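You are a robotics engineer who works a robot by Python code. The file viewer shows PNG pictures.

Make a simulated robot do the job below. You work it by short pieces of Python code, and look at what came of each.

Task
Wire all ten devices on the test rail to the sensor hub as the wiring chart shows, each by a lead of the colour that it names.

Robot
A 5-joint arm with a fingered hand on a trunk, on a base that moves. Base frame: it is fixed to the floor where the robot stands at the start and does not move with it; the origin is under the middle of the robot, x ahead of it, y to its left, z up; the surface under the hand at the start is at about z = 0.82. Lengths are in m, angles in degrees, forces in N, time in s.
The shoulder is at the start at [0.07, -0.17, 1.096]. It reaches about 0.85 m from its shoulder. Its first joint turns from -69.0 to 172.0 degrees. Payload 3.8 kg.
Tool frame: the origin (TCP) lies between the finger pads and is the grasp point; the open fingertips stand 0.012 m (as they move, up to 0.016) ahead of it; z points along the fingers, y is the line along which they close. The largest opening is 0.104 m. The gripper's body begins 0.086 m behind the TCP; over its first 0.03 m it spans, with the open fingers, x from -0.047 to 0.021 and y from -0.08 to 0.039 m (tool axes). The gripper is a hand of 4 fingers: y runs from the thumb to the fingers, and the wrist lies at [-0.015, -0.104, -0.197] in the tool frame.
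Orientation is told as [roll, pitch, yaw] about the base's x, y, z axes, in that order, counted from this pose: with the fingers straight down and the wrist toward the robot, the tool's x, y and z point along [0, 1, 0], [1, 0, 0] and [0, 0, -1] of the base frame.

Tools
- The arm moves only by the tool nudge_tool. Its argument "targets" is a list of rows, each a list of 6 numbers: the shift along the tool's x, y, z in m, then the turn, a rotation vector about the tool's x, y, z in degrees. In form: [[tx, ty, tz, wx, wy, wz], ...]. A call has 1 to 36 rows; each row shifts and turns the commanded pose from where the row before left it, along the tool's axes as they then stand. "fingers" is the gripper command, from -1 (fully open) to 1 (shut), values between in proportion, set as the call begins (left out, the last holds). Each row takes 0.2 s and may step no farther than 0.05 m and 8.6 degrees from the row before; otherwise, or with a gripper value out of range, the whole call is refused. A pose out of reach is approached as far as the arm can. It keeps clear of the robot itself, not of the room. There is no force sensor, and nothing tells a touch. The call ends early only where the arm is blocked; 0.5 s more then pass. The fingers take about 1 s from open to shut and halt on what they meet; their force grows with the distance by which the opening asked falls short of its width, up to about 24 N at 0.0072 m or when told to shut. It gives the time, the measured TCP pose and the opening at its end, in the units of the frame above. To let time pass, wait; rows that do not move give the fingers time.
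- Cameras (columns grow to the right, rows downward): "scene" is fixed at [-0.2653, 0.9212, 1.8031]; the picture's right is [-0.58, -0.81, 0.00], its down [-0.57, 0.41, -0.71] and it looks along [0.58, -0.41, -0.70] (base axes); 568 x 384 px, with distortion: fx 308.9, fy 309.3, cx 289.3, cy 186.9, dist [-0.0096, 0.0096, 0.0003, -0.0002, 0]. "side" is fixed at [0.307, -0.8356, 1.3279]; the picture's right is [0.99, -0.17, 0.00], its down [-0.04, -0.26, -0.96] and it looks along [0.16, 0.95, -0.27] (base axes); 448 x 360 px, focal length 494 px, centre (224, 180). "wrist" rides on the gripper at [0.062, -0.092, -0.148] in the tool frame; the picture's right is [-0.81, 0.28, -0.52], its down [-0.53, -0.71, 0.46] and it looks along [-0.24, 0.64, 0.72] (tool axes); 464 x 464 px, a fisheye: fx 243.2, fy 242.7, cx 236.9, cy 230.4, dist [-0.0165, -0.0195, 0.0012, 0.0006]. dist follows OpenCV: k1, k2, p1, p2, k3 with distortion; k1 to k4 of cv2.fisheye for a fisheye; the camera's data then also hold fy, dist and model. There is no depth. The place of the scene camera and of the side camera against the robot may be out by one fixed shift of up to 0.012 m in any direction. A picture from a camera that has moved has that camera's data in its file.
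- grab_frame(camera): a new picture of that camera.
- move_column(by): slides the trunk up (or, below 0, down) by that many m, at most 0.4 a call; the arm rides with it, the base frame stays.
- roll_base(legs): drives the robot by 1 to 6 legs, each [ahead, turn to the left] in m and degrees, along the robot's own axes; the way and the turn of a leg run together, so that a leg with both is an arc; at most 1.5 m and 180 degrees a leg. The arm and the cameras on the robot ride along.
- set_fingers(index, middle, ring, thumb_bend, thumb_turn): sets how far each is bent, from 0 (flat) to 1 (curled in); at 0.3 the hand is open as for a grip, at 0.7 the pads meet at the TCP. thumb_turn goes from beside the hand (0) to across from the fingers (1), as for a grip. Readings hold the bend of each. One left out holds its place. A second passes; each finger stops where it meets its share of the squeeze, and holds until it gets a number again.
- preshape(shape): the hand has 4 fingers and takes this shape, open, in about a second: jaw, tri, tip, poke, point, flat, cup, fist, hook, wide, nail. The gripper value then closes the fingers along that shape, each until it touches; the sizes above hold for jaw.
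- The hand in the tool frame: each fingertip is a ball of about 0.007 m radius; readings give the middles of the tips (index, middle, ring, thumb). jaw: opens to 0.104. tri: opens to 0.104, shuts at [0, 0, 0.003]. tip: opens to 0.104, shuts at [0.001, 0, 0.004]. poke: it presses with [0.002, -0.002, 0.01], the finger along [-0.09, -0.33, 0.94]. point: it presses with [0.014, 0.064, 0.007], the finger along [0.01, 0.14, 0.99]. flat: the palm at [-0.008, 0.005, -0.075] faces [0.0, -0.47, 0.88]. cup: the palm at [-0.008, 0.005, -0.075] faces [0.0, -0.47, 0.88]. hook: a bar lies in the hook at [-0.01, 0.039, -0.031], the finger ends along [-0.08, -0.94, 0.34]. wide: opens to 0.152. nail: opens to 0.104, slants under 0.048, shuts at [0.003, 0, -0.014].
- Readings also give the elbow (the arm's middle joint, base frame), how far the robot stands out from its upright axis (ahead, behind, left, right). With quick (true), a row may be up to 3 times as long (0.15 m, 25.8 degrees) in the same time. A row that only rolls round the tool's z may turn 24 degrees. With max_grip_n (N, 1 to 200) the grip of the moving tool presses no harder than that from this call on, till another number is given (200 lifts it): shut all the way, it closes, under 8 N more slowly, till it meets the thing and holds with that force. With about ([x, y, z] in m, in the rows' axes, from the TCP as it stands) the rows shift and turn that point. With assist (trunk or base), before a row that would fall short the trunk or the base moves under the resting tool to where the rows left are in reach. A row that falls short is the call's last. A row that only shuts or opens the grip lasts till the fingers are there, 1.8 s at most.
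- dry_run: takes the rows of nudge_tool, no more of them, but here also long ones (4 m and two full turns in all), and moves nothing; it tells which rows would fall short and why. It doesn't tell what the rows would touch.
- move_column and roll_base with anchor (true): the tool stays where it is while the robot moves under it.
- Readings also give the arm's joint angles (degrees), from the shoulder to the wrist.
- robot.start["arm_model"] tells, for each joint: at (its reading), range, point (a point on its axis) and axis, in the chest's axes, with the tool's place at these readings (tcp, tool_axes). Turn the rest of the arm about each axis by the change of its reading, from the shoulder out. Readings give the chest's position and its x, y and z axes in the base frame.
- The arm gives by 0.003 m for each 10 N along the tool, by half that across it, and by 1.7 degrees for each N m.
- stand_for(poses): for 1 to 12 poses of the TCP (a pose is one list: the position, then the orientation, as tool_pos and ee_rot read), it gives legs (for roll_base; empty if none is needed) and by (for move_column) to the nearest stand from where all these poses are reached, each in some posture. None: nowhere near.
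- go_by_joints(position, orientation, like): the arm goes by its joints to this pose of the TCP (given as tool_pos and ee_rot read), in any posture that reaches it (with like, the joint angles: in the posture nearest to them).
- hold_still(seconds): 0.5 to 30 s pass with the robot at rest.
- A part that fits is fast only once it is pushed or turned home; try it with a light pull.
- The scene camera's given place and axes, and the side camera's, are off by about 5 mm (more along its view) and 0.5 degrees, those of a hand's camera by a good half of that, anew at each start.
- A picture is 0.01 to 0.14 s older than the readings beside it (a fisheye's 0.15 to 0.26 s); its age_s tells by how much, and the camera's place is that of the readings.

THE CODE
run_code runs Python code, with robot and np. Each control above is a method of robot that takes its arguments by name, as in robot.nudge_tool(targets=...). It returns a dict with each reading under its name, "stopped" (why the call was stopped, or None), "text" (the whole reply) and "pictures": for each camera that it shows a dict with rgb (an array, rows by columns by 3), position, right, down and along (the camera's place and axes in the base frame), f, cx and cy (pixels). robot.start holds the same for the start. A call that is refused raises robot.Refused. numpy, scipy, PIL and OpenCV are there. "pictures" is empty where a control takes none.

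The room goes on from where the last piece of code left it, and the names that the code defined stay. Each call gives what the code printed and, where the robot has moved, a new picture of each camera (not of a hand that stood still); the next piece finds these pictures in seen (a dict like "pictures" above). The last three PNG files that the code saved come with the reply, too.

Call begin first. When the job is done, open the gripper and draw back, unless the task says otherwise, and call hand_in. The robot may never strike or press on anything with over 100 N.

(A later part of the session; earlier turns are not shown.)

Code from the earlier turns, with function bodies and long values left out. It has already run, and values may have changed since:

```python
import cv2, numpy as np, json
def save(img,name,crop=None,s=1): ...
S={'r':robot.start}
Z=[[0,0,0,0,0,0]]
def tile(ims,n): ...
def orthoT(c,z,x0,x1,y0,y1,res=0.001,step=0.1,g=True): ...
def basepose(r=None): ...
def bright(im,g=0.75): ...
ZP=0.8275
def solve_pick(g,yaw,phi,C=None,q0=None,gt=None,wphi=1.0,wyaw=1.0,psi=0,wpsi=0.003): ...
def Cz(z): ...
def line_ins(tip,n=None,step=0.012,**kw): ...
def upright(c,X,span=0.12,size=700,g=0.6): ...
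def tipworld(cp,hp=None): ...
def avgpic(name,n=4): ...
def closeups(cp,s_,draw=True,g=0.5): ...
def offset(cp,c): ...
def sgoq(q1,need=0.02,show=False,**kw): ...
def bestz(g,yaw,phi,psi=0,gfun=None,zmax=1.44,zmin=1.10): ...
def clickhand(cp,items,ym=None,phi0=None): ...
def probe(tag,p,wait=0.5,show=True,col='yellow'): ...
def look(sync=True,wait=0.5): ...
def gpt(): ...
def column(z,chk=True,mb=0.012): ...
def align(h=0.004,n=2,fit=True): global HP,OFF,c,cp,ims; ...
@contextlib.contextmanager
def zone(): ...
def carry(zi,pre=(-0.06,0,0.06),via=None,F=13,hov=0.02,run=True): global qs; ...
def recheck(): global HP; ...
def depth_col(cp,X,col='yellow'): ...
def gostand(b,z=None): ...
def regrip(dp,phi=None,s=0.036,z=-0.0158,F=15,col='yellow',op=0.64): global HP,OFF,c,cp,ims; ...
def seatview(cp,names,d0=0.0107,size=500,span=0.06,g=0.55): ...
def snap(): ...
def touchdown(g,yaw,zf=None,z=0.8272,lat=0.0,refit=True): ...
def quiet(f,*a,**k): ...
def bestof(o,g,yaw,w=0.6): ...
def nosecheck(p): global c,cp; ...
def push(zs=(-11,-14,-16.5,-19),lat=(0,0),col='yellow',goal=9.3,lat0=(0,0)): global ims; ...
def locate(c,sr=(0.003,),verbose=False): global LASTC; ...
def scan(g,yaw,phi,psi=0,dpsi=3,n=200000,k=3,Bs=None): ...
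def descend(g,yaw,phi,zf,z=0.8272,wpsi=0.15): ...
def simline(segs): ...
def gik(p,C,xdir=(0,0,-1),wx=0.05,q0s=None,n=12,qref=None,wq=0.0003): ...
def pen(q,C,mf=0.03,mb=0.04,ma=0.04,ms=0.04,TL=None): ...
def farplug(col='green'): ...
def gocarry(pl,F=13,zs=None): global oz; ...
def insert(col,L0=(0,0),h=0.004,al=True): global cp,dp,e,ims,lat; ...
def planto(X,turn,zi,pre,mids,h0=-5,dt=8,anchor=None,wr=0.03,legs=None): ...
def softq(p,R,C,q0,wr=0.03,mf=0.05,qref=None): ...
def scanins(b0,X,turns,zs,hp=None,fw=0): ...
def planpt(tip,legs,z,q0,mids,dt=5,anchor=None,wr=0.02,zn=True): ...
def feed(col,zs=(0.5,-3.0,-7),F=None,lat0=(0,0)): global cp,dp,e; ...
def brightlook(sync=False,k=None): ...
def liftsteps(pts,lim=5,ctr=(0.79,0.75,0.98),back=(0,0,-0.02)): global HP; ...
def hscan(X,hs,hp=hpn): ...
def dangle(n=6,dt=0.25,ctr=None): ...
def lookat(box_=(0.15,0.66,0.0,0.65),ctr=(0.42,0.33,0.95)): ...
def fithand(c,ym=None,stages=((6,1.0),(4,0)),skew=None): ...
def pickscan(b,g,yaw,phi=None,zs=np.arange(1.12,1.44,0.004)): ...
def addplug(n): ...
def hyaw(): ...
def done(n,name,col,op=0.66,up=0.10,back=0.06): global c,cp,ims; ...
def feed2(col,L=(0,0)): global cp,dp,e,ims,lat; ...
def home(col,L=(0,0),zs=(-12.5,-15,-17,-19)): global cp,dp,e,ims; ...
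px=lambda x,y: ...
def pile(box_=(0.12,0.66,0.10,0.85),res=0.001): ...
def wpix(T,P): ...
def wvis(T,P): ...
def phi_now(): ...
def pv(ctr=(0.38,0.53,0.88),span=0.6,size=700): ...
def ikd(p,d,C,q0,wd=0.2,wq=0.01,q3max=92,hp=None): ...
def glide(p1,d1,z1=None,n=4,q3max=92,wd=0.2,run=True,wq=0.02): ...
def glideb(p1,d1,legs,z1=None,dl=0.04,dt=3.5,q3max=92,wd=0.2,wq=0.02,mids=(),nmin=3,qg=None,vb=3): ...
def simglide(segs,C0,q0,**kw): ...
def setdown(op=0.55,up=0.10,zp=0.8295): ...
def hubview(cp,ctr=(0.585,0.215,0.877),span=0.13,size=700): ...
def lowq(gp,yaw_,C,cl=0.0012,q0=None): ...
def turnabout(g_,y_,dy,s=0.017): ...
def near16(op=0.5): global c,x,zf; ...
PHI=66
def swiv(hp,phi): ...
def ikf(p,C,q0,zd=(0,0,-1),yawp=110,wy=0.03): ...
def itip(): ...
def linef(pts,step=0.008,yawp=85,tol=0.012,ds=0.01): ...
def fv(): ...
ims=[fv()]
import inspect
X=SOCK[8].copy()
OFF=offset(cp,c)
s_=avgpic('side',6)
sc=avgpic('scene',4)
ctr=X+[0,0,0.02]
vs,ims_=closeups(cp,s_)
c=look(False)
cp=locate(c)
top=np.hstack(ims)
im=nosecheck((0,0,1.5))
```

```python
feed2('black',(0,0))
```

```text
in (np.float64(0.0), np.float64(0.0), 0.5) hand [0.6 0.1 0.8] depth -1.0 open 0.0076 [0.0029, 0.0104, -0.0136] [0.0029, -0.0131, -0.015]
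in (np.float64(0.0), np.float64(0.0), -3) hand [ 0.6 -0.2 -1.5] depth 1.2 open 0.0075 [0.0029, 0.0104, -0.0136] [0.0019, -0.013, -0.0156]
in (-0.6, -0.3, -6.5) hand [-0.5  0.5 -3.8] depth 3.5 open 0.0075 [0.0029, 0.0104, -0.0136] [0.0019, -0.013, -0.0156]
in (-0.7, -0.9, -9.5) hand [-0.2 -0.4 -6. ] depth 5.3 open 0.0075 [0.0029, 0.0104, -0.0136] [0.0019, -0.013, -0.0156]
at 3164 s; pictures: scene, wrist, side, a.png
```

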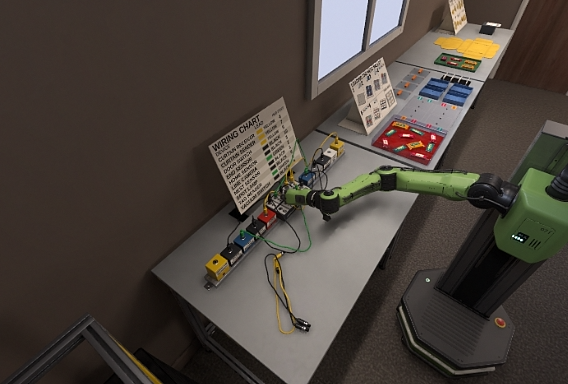

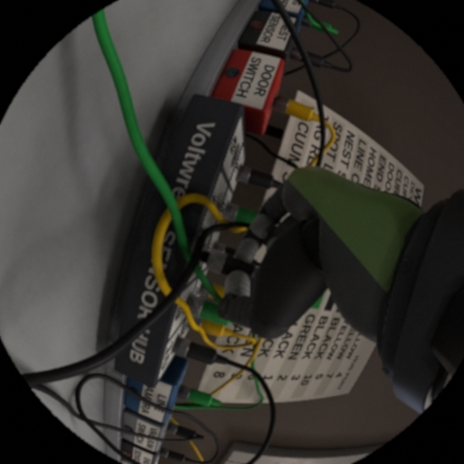

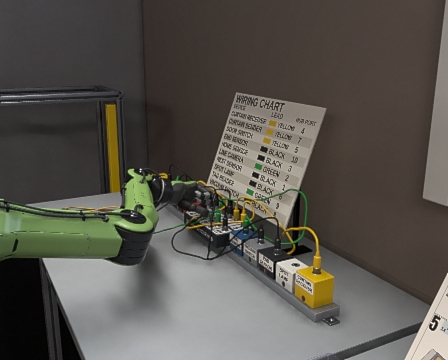

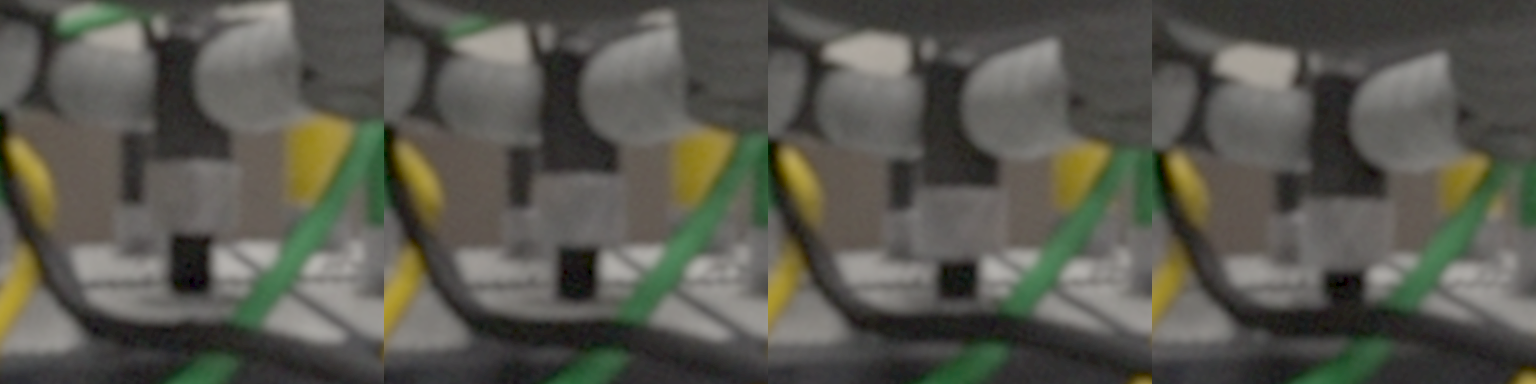

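```python
home('black',(0,0))
```

```text
push (-0.8, -1.0, -12.5) hand [ 1.2  0.3 -7.5] depth 5.4 open 0.0056 [0.0145, 0.0117, -0.0102] [0.0012, -0.0116, -0.0165]
push (-1.5, -1.2, -15) hand [ 0.6  0.3 -9.4] depth 5.8 open 0.0056 [0.0145, 0.0117, -0.0102] [-0.0001, -0.0108, -0.0169]
push (-1.9, -1.4, -17) hand [ 0.4  0.2 -9.8] depth 5.9 open 0.0056 [0.0145, 0.0117, -0.0102] [-0.0001, -0.0108, -0.0169]
push (-2.1, -1.5, -19) hand [  0.2   0.4 -10.7] depth 6.2 open 0.0057 [0.0131, 0.0125, -0.0111] [-0.0007, -0.0097, -0.0166]
at 3168 s; pictures: scene, wrist, side, a.png
```

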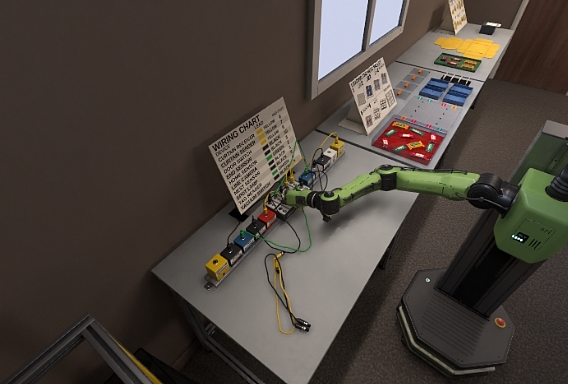

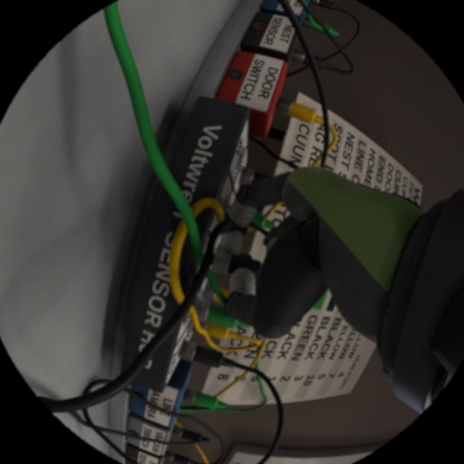

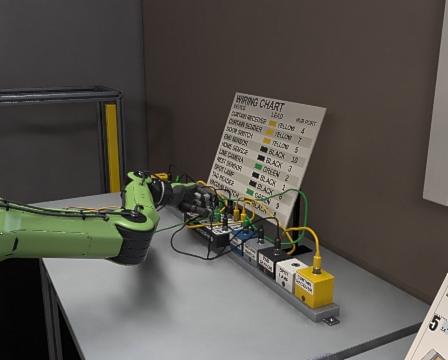

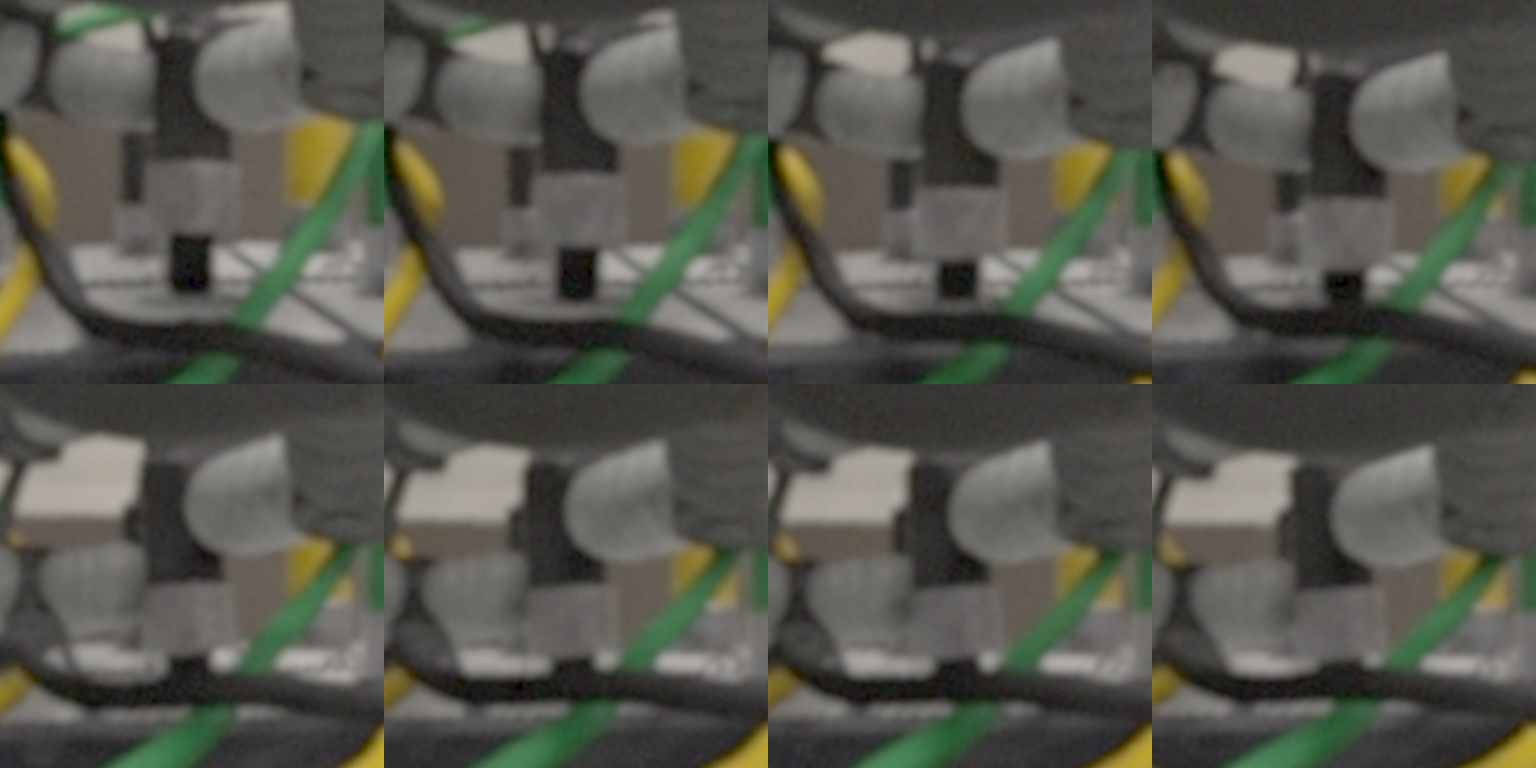

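```python
ims=[]
line_ins(X+np.array([-0.8,-0.6,-9.5])/1000-OFF,tol=0.02)
dp=regrip(6.0,68,col='black',F=12,op=0.62); save(tile(ims,3),'a.png'); print(S['r']['fingertips'])
```

```text
open 0.0206 tips [[0.0036, 0.0178, -0.0141], [-0.009, -0.0045, -0.0467]] [0.0011, -0.0182, -0.0143]
free depth 5.6
err [-0.1  0.3  0.1]
open 0.011 tips [[0.0041, 0.0119, -0.014], [-0.008, -0.0036, -0.0511]] [0.0036, -0.0131, -0.0168]
open 0.0091 depth 6.0
[[0.0044, 0.0107, -0.0146], [-0.0086, -0.0027, -0.0586], [-0.0253, -0.0046, -0.0647], [0.0033, -0.0128, -0.0148]]
at 3175 s; pictures: scene, wrist, side, a.png
```

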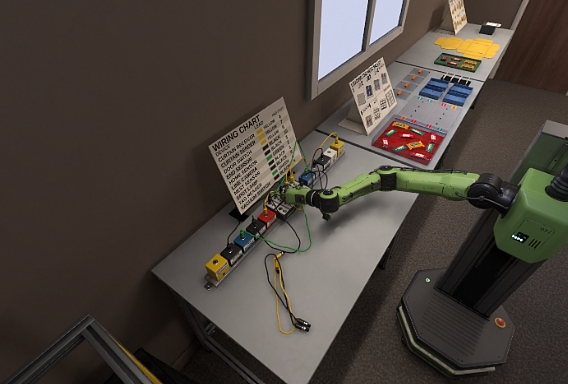

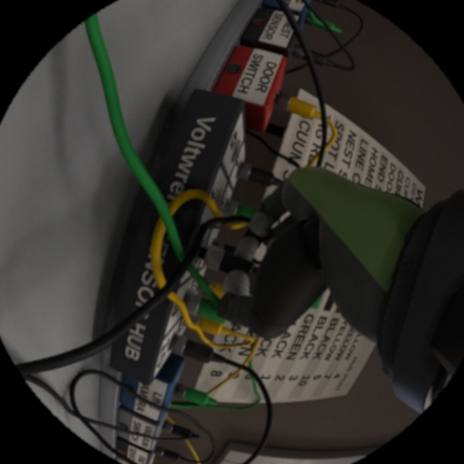

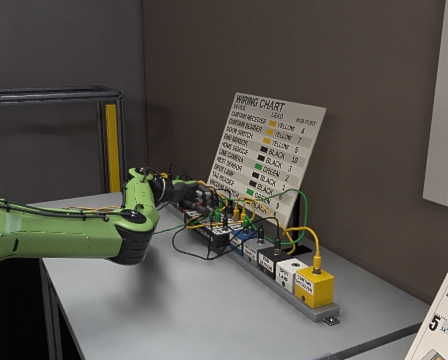

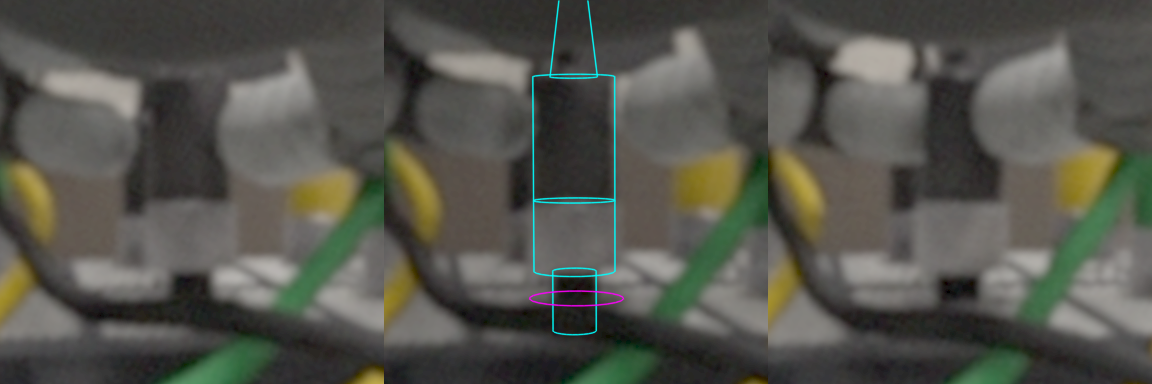

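```python
ims=[]; robot.nudge_tool(targets=Z,fingers=1.0,max_grip_n=14)
e,dp,cp=push((-9,-12,-14.5,-17),(0,-0.3),'black'); save(tile(ims,4),'a.png')
```

```text
push (0.0, -0.3, -9) hand [-0.3  0.2 -5.8] depth 5.8 open 0.0081 [0.0044, 0.0097, -0.0137] [0.0021, -0.0133, -0.0155]
push (0.2, -0.4, -12) hand [-0.3  0.4 -7.1] depth 5.8 open 0.008 [0.0044, 0.0097, -0.0137] [0.0021, -0.0133, -0.0155]
push (0.4, -0.6, -14.5) hand [-0.3  0.4 -8.3] depth 5.7 open 0.0081 [0.0044, 0.0097, -0.0137] [0.0007, -0.0131, -0.0155]
push (0.5, -0.9, -17) hand [-0.5  0.6 -9.6] depth 5.8 open 0.0081 [0.0044, 0.0097, -0.0137] [0.0004, -0.0133, -0.0159]
at 3180 s; pictures: scene, wrist, side, a.png
```

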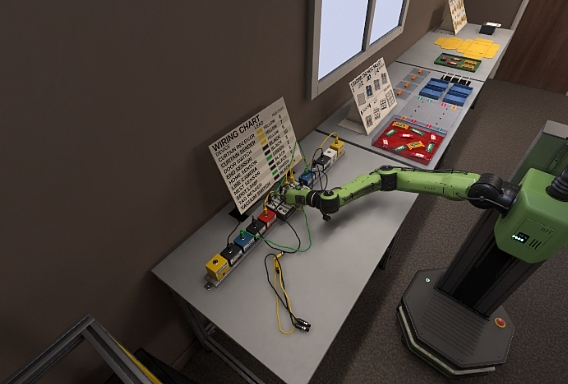

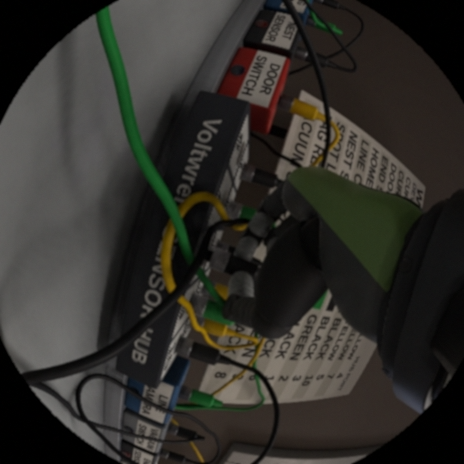

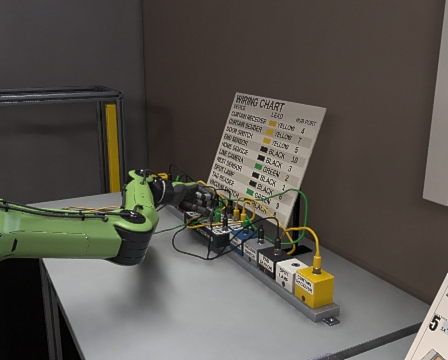

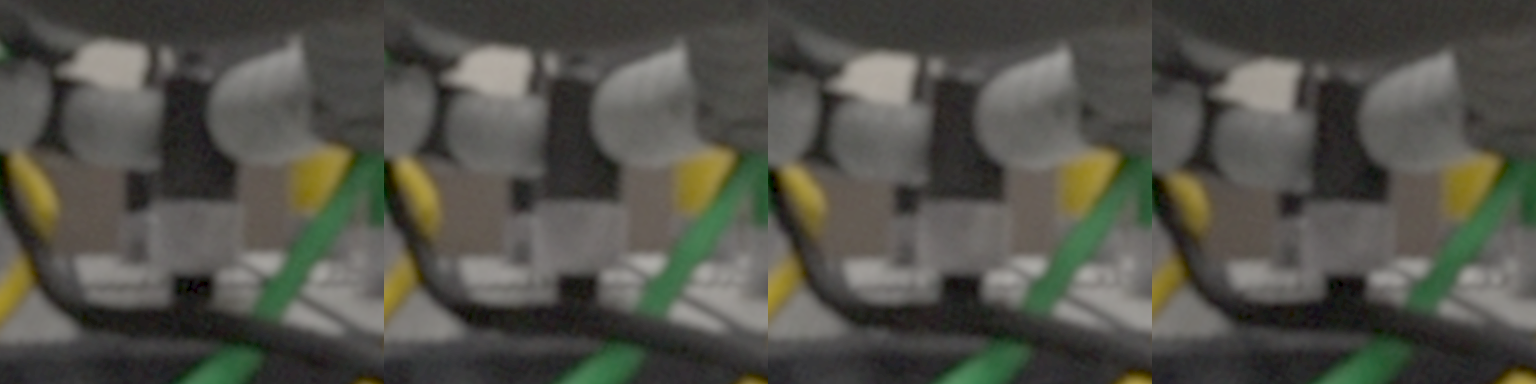

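```python
ims=[]; robot.nudge_tool(targets=Z,fingers=1.0,max_grip_n=17)
e,dp,cp=push((-19,-21),(0.7,-1.0),'black'); s_=avgpic('side',6)
save(np.hstack(ims+[upright(s_,X+[0,0,0.02],0.12,384,0.7)['rgb'],upright(cp,X+[0,-0.02,0.02],0.12,384,0.5)['rgb']]),'a.png'); t,d=tipworld(cp); print(d, ((t-0.036*d-X)*1000).round(1))
```

```text
push (0.7, -1.0, -19) hand [ -0.7   0.7 -12.5] depth 5.9 open 0.0081 [0.0032, 0.0111, -0.0131] [-0.0005, -0.0123, -0.0162]
push (1.1, -1.4, -21) hand [ -0.4   0.8 -13.4] depth 5.8 open 0.0083 [0.0032, 0.0111, -0.0131] [-0.0008, -0.0119, -0.0156]
[ 0.0066  0.0102 -0.9999] [-0.7  0.4 22.6]
at 3182 s; pictures: scene, wrist, side, a.png
```

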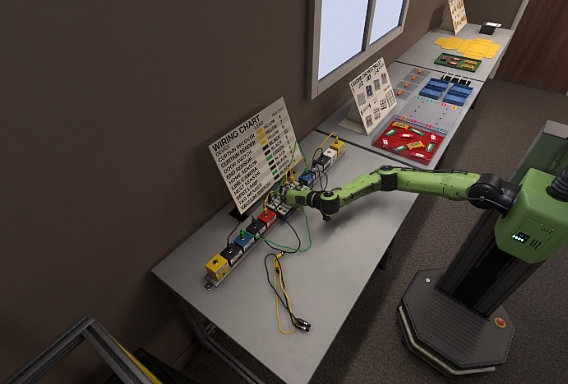

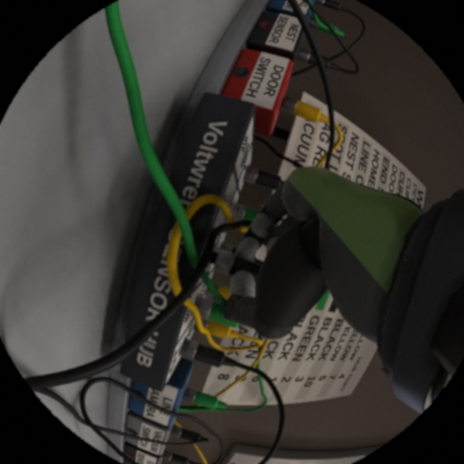

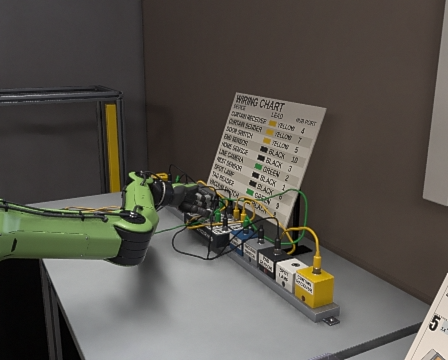

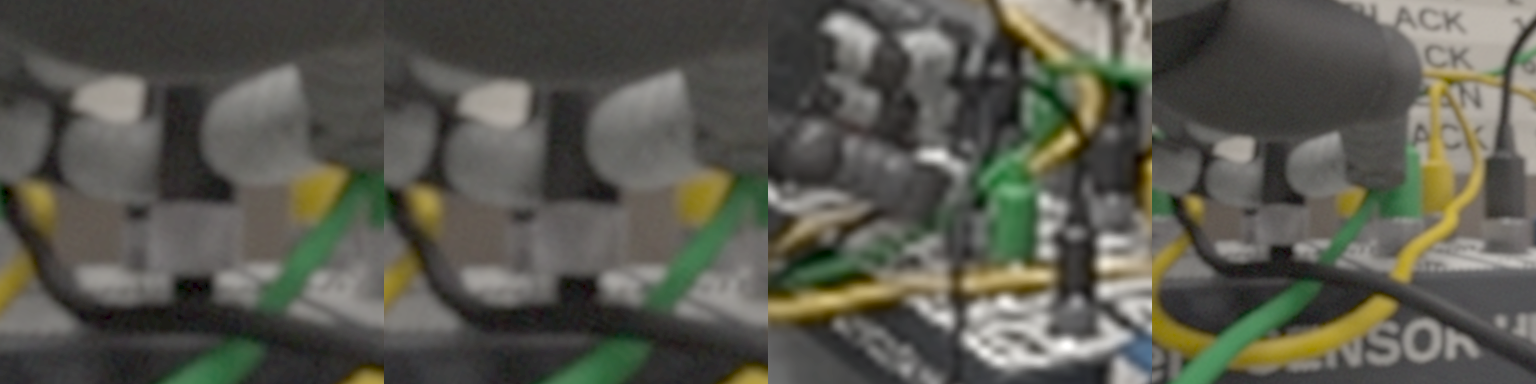

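```python
ims=[]
line_ins(X+np.array([0.2,-0.5,-15])/1000-OFF,tol=0.02)
dp=regrip(5.8,68,s=0.052,z=-0.0155,col='black',F=12,op=0.62); s_=avgpic('side',6)
save(np.hstack(ims+[upright(s_,X+[0,0,0.03],0.10,384,0.7)['rgb']]),'a.png'); save(upright(cp,X+[0,0,0.03],0.10,600,0.5)['rgb'],'b.png'); print(S['r']['fingertips'])
```

```text
open 0.0213 tips [[0.0027, 0.0172, -0.0141], [-0.008, -0.0041, -0.0473]] [0.0037, -0.0186, -0.015]
free depth 6.0
err [ 1.  -0.   0.5]
err [-0.8 -0.3 -0.4]
open 0.0022 tips [[0.0032, 0.0059, -0.0138], [-0.0084, -0.0045, -0.053]] [0.0024, -0.0108, -0.0149]
open 0.0002 depth 8.2
[[0.0086, 0.0031, -0.0139], [-0.0074, -0.0019, -0.0596], [-0.0263, -0.0052, -0.0651], [0.0022, -0.0096, -0.0158]]
at 3191 s; pictures: scene, wrist, side, a.png, b.png
```

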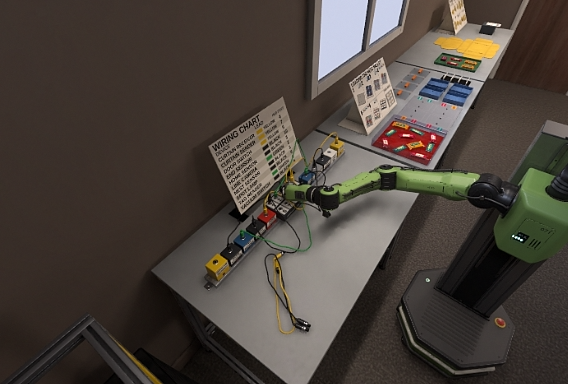

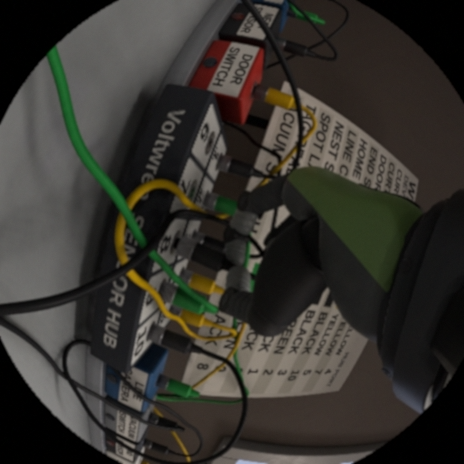

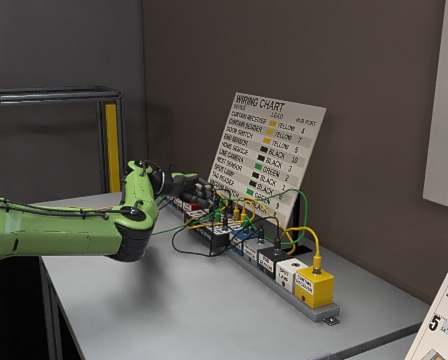

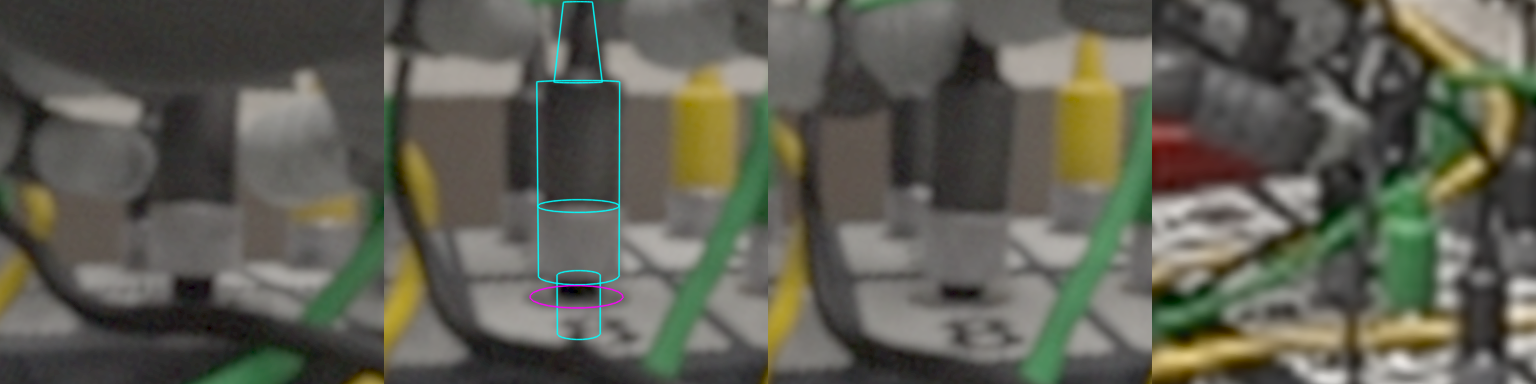

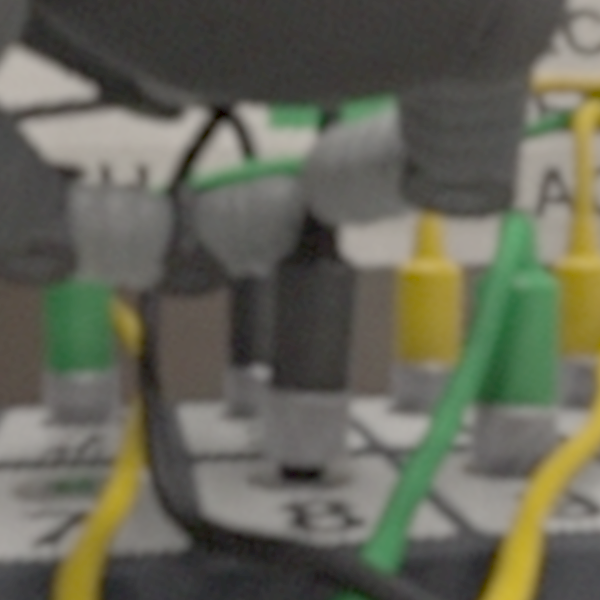

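```python
ims=[]; y=S['Tc'][:2,1]/np.linalg.norm(S['Tc'][:2,1]); print(y)
L_=y*2.0
def pshot(z_,L_):
    global e,dp,cp
    e,dp,cp=probe('push',(round(float(L_[0]),1),round(float(L_[1]),1),z_),col='black',show=False); ims.append(upright(cp,X+[0,0,0.025],0.075,384,0.5)['rgb'])
for z_ in (-6,-9,-12,-15): pshot(z_,L_)
save(tile(ims,4),'a.png')
```

```text
[0.6725 0.7401]
push (1.3, 1.5, -6) hand [ 1.3  0.9 -2.5] depth 8.0 open 0.0002 [0.0086, 0.0031, -0.0139] [0.0022, -0.0096, -0.0158]
push (1.3, 1.5, -9) hand [ 1.6  1.8 -3. ] depth 8.4 open 0.0002 [0.0093, 0.0038, -0.0132] [0.0022, -0.0096, -0.0158]
push (1.3, 1.5, -12) hand [ 1.7  1.4 -6.6] depth 11.8 open 0.0002 [0.0093, 0.0038, -0.0132] [0.0022, -0.0096, -0.0158]
push (1.3, 1.5, -15) hand [ 1.7  1.7 -7.4] depth 12.5 open 0.0002 [0.0093, 0.0038, -0.0132] [0.0043, -0.009, -0.0158]
at 3195 s; pictures: scene, wrist, side, a.png
```

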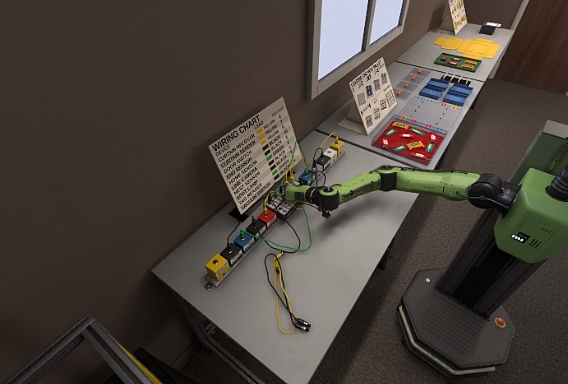

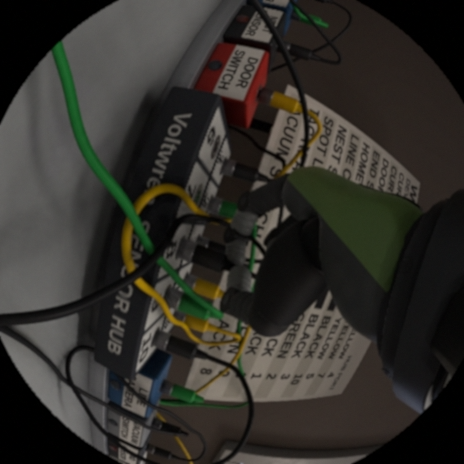

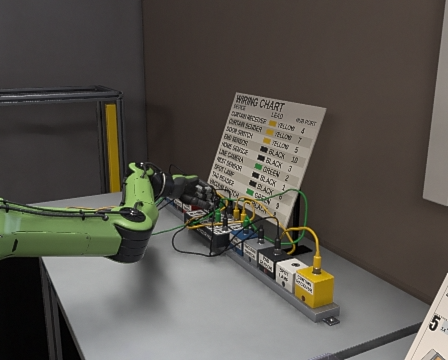

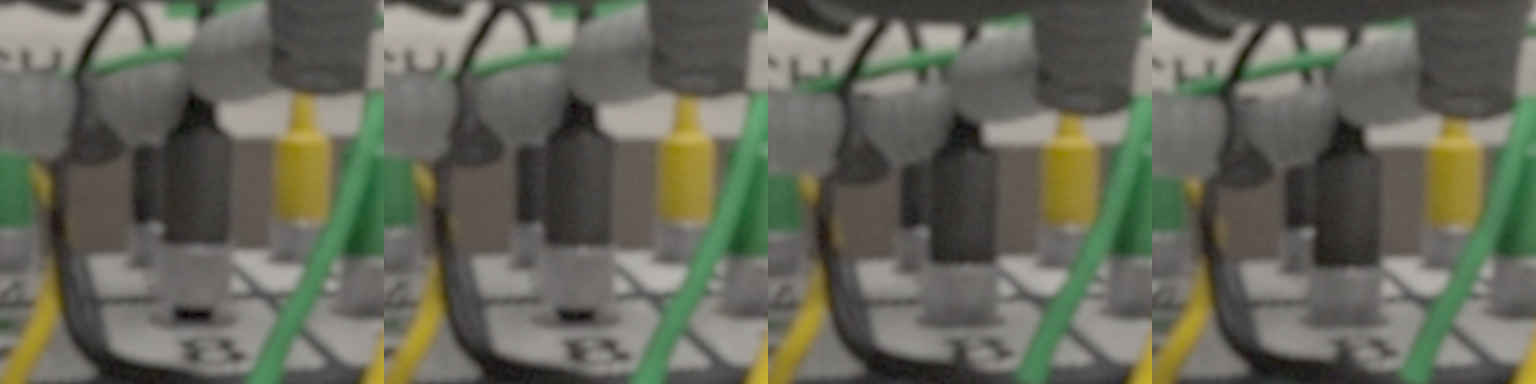

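```python
e=np.array([1.7,1.7,-6.8])
done(8,'black P','black',op=0.62,up=0.14,back=0.06)
```

```text
pull (0, 0, np.float64(-3.4)) hand [ 1.4 -0.4 -6. ] depth 12.3 open 0.0002 [0.0094, 0.0043, -0.0129] [0.0039, -0.009, -0.0168]
open 0.0204 tips [[0.0033, 0.0171, -0.0136], [-0.0089, -0.004, -0.048]] [0.0022, -0.0179, -0.0153]
depth open 11.8
softline end [ 20.  69.  84. -86.  -5.] [0.535 0.258 0.94 ] x [-0.34  0.26 -0.9 ] z [ 0.72 -0.55 -0.43] clear 0.073 self 0.267 f 0.059
final depth 12.2
at 3204 s; pictures: scene, wrist, side, a.png
```

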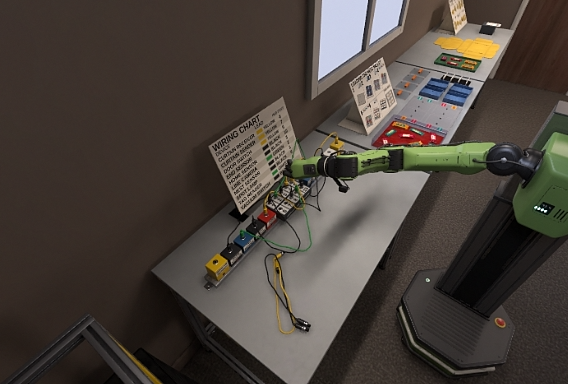

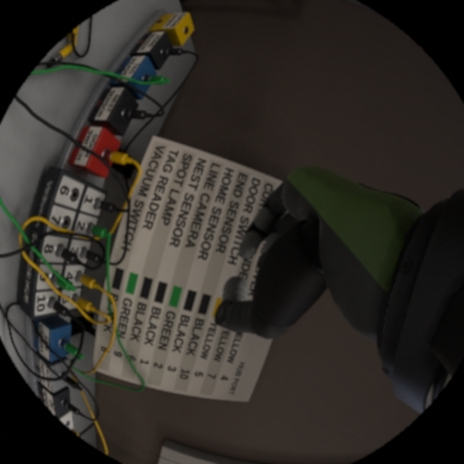

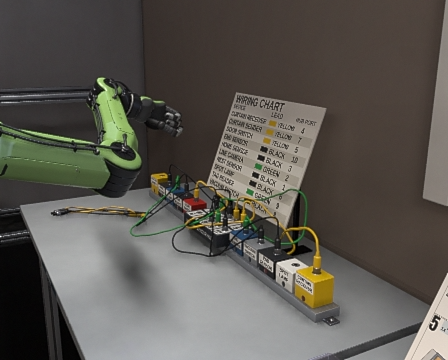

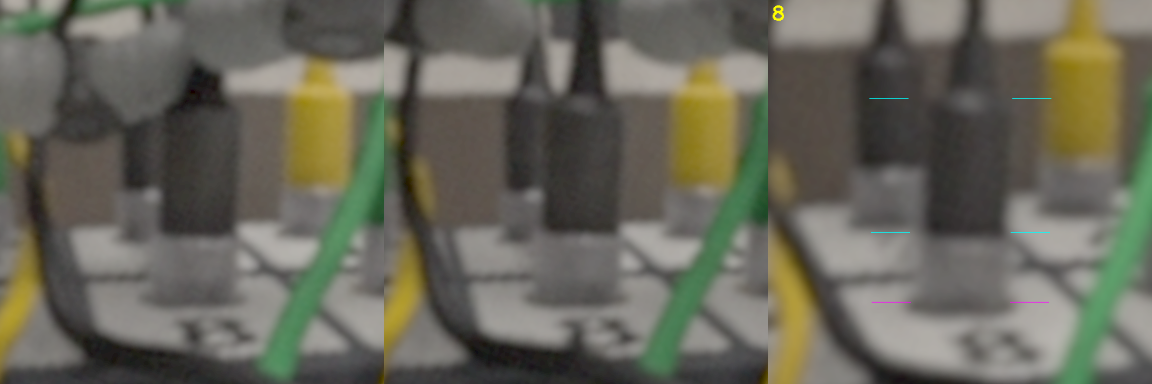

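```python
c=look(); cp=locate(c); save(np.hstack([hubview(cp,(0.585,0.245,0.877),0.14,700),upright(avgpic('scene',4),np.array([0.585,0.245,0.877]),0.2,700,0.7)['rgb']]),'a.png')
save(cv2.resize(pile((0.15,0.66,0.30,0.80),0.0005),None,fx=1,fy=1),'b.png')
```

```text
at 3205 s; pictures: scene, wrist, side, a.png, b.png
```

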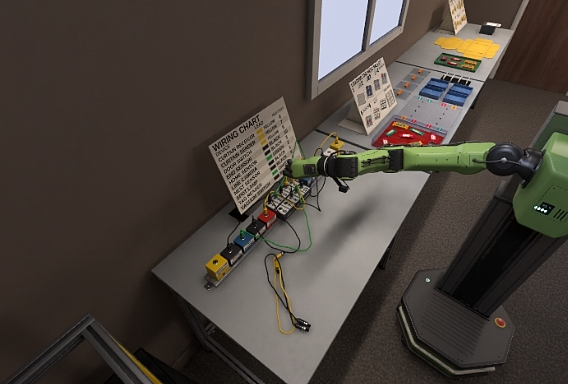

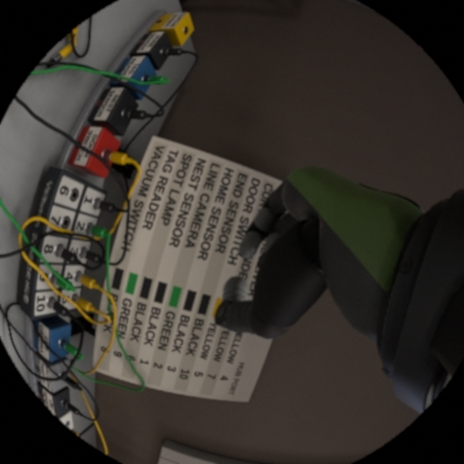

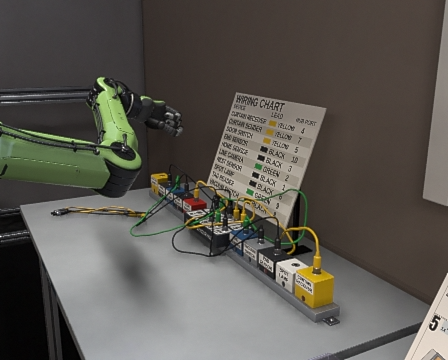

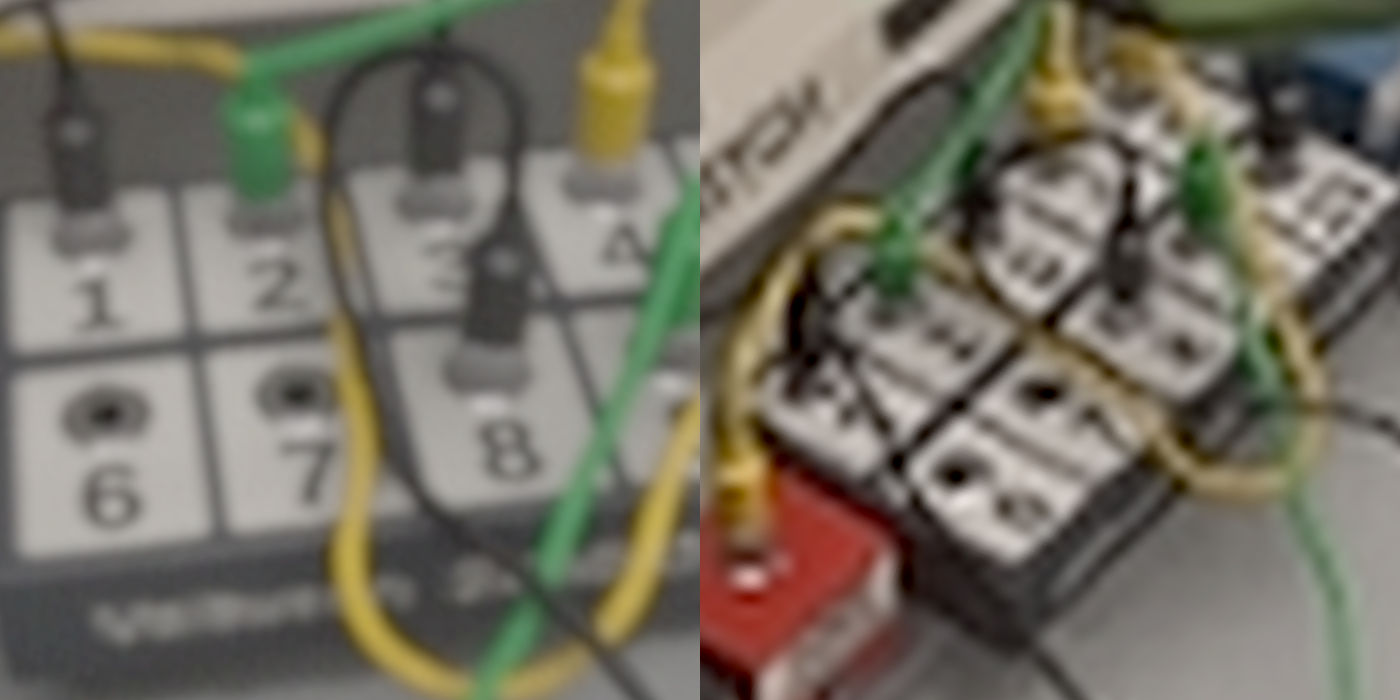

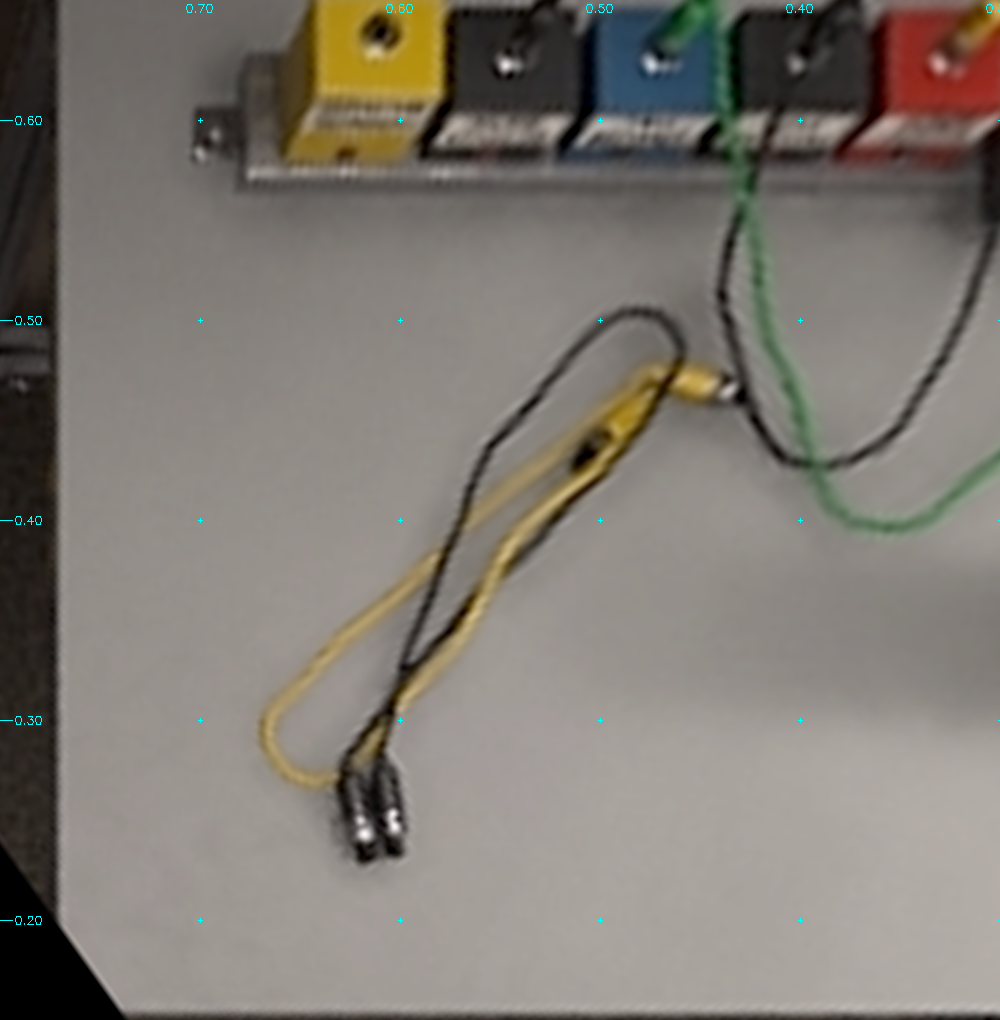

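```python
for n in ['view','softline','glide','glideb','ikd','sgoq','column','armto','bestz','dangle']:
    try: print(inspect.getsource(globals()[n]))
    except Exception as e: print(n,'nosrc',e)
for b_ in ([-0.2,0.22,122],[-0.2,0.2,115],[-0.22,0.1,110]):
    pickscan(np.array(b_,float),np.array([0.255,0.61,ZP]),185)
    pickscan(np.array(b_,float),np.array([0.45,0.485,ZP]),135)
```

```text
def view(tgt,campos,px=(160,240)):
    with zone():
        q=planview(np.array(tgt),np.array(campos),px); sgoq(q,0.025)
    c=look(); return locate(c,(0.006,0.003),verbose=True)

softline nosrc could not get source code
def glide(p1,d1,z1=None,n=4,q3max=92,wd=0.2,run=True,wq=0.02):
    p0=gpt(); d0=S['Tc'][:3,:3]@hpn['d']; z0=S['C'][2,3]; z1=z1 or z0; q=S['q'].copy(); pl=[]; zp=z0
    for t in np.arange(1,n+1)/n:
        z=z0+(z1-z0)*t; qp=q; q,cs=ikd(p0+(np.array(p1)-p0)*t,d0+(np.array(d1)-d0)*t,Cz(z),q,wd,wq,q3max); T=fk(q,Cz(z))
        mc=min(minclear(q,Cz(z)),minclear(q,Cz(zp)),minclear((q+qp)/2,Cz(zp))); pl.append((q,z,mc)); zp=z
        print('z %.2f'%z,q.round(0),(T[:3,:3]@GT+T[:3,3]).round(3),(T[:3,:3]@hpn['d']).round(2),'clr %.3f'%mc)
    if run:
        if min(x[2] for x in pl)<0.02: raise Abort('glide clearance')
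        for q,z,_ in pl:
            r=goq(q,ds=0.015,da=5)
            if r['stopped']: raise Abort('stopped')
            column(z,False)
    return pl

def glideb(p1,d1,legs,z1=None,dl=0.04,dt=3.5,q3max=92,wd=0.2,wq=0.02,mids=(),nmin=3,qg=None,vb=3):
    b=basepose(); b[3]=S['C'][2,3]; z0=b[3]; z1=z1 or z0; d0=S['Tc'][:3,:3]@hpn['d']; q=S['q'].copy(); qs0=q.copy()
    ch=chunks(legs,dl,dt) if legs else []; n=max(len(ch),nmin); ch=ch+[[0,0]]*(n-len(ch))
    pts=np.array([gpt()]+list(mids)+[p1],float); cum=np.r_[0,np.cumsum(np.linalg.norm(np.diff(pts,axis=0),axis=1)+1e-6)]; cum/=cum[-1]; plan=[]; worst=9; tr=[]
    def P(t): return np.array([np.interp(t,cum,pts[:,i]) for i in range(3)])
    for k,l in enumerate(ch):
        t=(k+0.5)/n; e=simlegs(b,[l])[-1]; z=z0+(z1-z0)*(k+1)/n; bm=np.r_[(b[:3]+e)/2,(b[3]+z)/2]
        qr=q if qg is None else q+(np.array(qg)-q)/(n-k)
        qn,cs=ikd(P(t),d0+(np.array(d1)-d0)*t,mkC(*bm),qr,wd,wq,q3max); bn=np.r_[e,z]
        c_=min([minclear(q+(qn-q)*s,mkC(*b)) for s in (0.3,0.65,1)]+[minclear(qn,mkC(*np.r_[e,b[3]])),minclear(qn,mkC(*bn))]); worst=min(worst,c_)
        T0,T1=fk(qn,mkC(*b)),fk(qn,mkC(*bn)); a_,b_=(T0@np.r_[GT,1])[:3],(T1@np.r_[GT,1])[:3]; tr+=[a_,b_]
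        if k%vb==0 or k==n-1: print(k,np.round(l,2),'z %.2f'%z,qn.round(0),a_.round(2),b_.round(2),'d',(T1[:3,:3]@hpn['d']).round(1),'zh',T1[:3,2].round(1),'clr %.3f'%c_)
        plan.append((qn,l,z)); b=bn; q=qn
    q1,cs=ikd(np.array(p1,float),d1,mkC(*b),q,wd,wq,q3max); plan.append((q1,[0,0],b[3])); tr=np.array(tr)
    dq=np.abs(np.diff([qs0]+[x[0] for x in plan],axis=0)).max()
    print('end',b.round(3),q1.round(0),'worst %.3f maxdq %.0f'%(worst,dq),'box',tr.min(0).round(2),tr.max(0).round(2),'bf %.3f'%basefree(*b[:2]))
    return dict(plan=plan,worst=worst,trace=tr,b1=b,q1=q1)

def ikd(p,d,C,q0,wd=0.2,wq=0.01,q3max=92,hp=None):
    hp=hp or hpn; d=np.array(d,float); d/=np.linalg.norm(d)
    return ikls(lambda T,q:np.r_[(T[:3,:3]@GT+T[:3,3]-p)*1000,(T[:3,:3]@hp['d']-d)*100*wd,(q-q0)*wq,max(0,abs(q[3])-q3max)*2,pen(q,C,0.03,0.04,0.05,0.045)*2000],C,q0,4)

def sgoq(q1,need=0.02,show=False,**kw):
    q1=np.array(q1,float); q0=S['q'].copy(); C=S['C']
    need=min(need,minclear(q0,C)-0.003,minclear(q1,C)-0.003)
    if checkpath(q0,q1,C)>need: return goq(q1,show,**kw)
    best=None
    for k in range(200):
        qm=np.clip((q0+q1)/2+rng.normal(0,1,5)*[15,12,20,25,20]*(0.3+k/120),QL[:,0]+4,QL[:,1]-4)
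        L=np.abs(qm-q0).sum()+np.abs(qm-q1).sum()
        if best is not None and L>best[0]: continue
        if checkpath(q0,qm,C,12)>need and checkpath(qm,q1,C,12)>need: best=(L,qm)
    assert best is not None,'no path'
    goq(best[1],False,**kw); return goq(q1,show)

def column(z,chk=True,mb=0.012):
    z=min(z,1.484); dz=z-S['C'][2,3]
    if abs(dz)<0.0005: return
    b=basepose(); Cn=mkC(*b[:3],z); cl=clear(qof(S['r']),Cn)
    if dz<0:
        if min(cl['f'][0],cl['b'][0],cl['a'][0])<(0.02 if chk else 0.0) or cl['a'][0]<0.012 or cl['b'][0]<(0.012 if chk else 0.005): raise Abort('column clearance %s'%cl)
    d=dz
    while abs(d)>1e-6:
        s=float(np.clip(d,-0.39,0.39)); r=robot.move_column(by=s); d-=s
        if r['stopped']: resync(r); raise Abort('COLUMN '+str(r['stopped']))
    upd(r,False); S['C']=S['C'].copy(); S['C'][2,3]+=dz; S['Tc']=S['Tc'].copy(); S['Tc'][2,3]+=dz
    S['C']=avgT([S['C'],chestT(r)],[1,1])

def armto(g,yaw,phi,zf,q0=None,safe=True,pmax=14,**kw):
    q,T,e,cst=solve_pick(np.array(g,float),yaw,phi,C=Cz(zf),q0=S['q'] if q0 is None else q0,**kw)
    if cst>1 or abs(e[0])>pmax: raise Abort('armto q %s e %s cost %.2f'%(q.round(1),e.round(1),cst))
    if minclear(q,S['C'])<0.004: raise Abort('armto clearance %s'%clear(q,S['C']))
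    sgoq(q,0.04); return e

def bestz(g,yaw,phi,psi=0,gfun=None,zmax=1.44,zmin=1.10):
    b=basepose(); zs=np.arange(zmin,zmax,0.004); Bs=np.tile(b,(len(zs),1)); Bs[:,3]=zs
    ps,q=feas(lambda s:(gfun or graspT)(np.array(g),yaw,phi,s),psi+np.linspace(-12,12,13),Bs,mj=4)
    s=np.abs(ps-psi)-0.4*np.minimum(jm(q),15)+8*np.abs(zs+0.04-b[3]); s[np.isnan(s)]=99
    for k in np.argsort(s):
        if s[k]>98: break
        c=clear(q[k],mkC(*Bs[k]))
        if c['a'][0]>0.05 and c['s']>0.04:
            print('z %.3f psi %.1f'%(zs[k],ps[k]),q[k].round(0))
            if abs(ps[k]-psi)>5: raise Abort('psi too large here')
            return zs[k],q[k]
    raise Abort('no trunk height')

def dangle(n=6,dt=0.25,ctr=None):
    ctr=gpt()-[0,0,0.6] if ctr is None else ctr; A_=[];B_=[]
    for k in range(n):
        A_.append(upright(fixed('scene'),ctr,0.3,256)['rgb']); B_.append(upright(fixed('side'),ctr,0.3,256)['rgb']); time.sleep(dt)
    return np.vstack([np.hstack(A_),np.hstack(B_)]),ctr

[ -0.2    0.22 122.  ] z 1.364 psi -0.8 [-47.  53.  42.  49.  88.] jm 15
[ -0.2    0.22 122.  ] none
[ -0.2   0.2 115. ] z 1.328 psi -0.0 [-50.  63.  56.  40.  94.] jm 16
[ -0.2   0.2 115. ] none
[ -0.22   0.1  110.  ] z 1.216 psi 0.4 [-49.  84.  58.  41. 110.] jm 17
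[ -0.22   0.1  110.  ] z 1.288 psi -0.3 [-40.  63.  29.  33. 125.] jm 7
at 3205 s; pictures: none, as the robot has not moved
```

```python
b=np.r_[-0.22,0.10,110,1.3,0,-35,70,115,-10,88]
with zone(): gostand(b)
print(basepose())
```

```text
legs [[0.0, 3.161], [0.201, 0.0], [0.0, 20.428]] clear 0.247 free 0.061 end [ -0.2191   0.1008 110.    ]
t 3216.3 stop None tcp [-0.0667  0.6188  1.0905] open 0.0204 q [-35.   70.3 115.  -10.1  88.2] chest [-0.2199  0.1005  1.4591] hd 110.28
[ -0.2199   0.1005 110.2799   1.4591]
at 3216 s; pictures: scene, wrist, side
```

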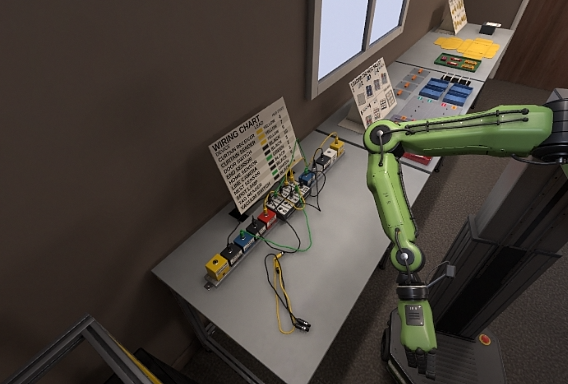

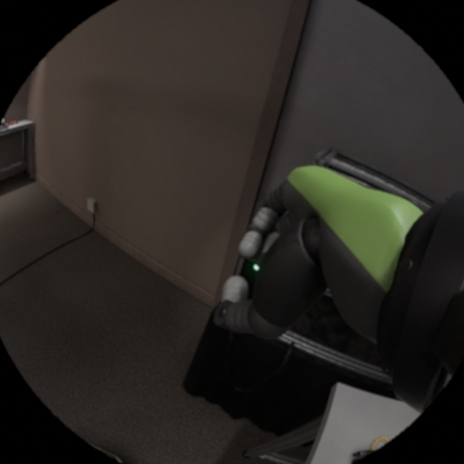

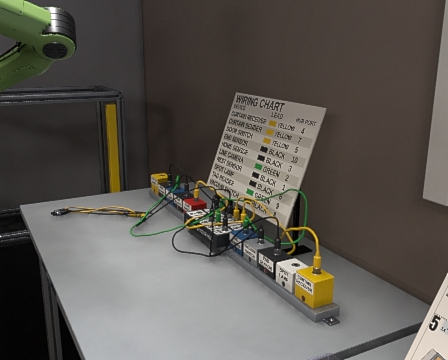

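```python
g=np.array([0.45,0.485,ZP]); yaw=135
with zone():
    zf,q0=bestz(g,yaw,PHI,0)
    q,T,e_,cs=solve_pick(np.array([0.43,0.44,ZP]),yaw,PHI,C=Cz(zf),q0=q0); print(q.round(0),e_)
    sgoq(q,0.04); column(zf+0.10)
c=look(); cp=locate(c)
save(bright(orthoT(cp,0.825,0.30,0.56,0.38,0.64,0.0003),0.6),'a.png')
save(upright(cp,np.array([0.45,0.48,0.83]),0.14,900,0.6)['rgb'],'b.png')
```

```text
z 1.288 psi -0.1 [-40.  63.  29.  34. 125.]
[-53.  66.  36.  37. 136.] [11.9166 -0.0725  0.131 ]
pnp: too few 2
at 3222 s; pictures: scene, wrist, side, a.png, b.png
```

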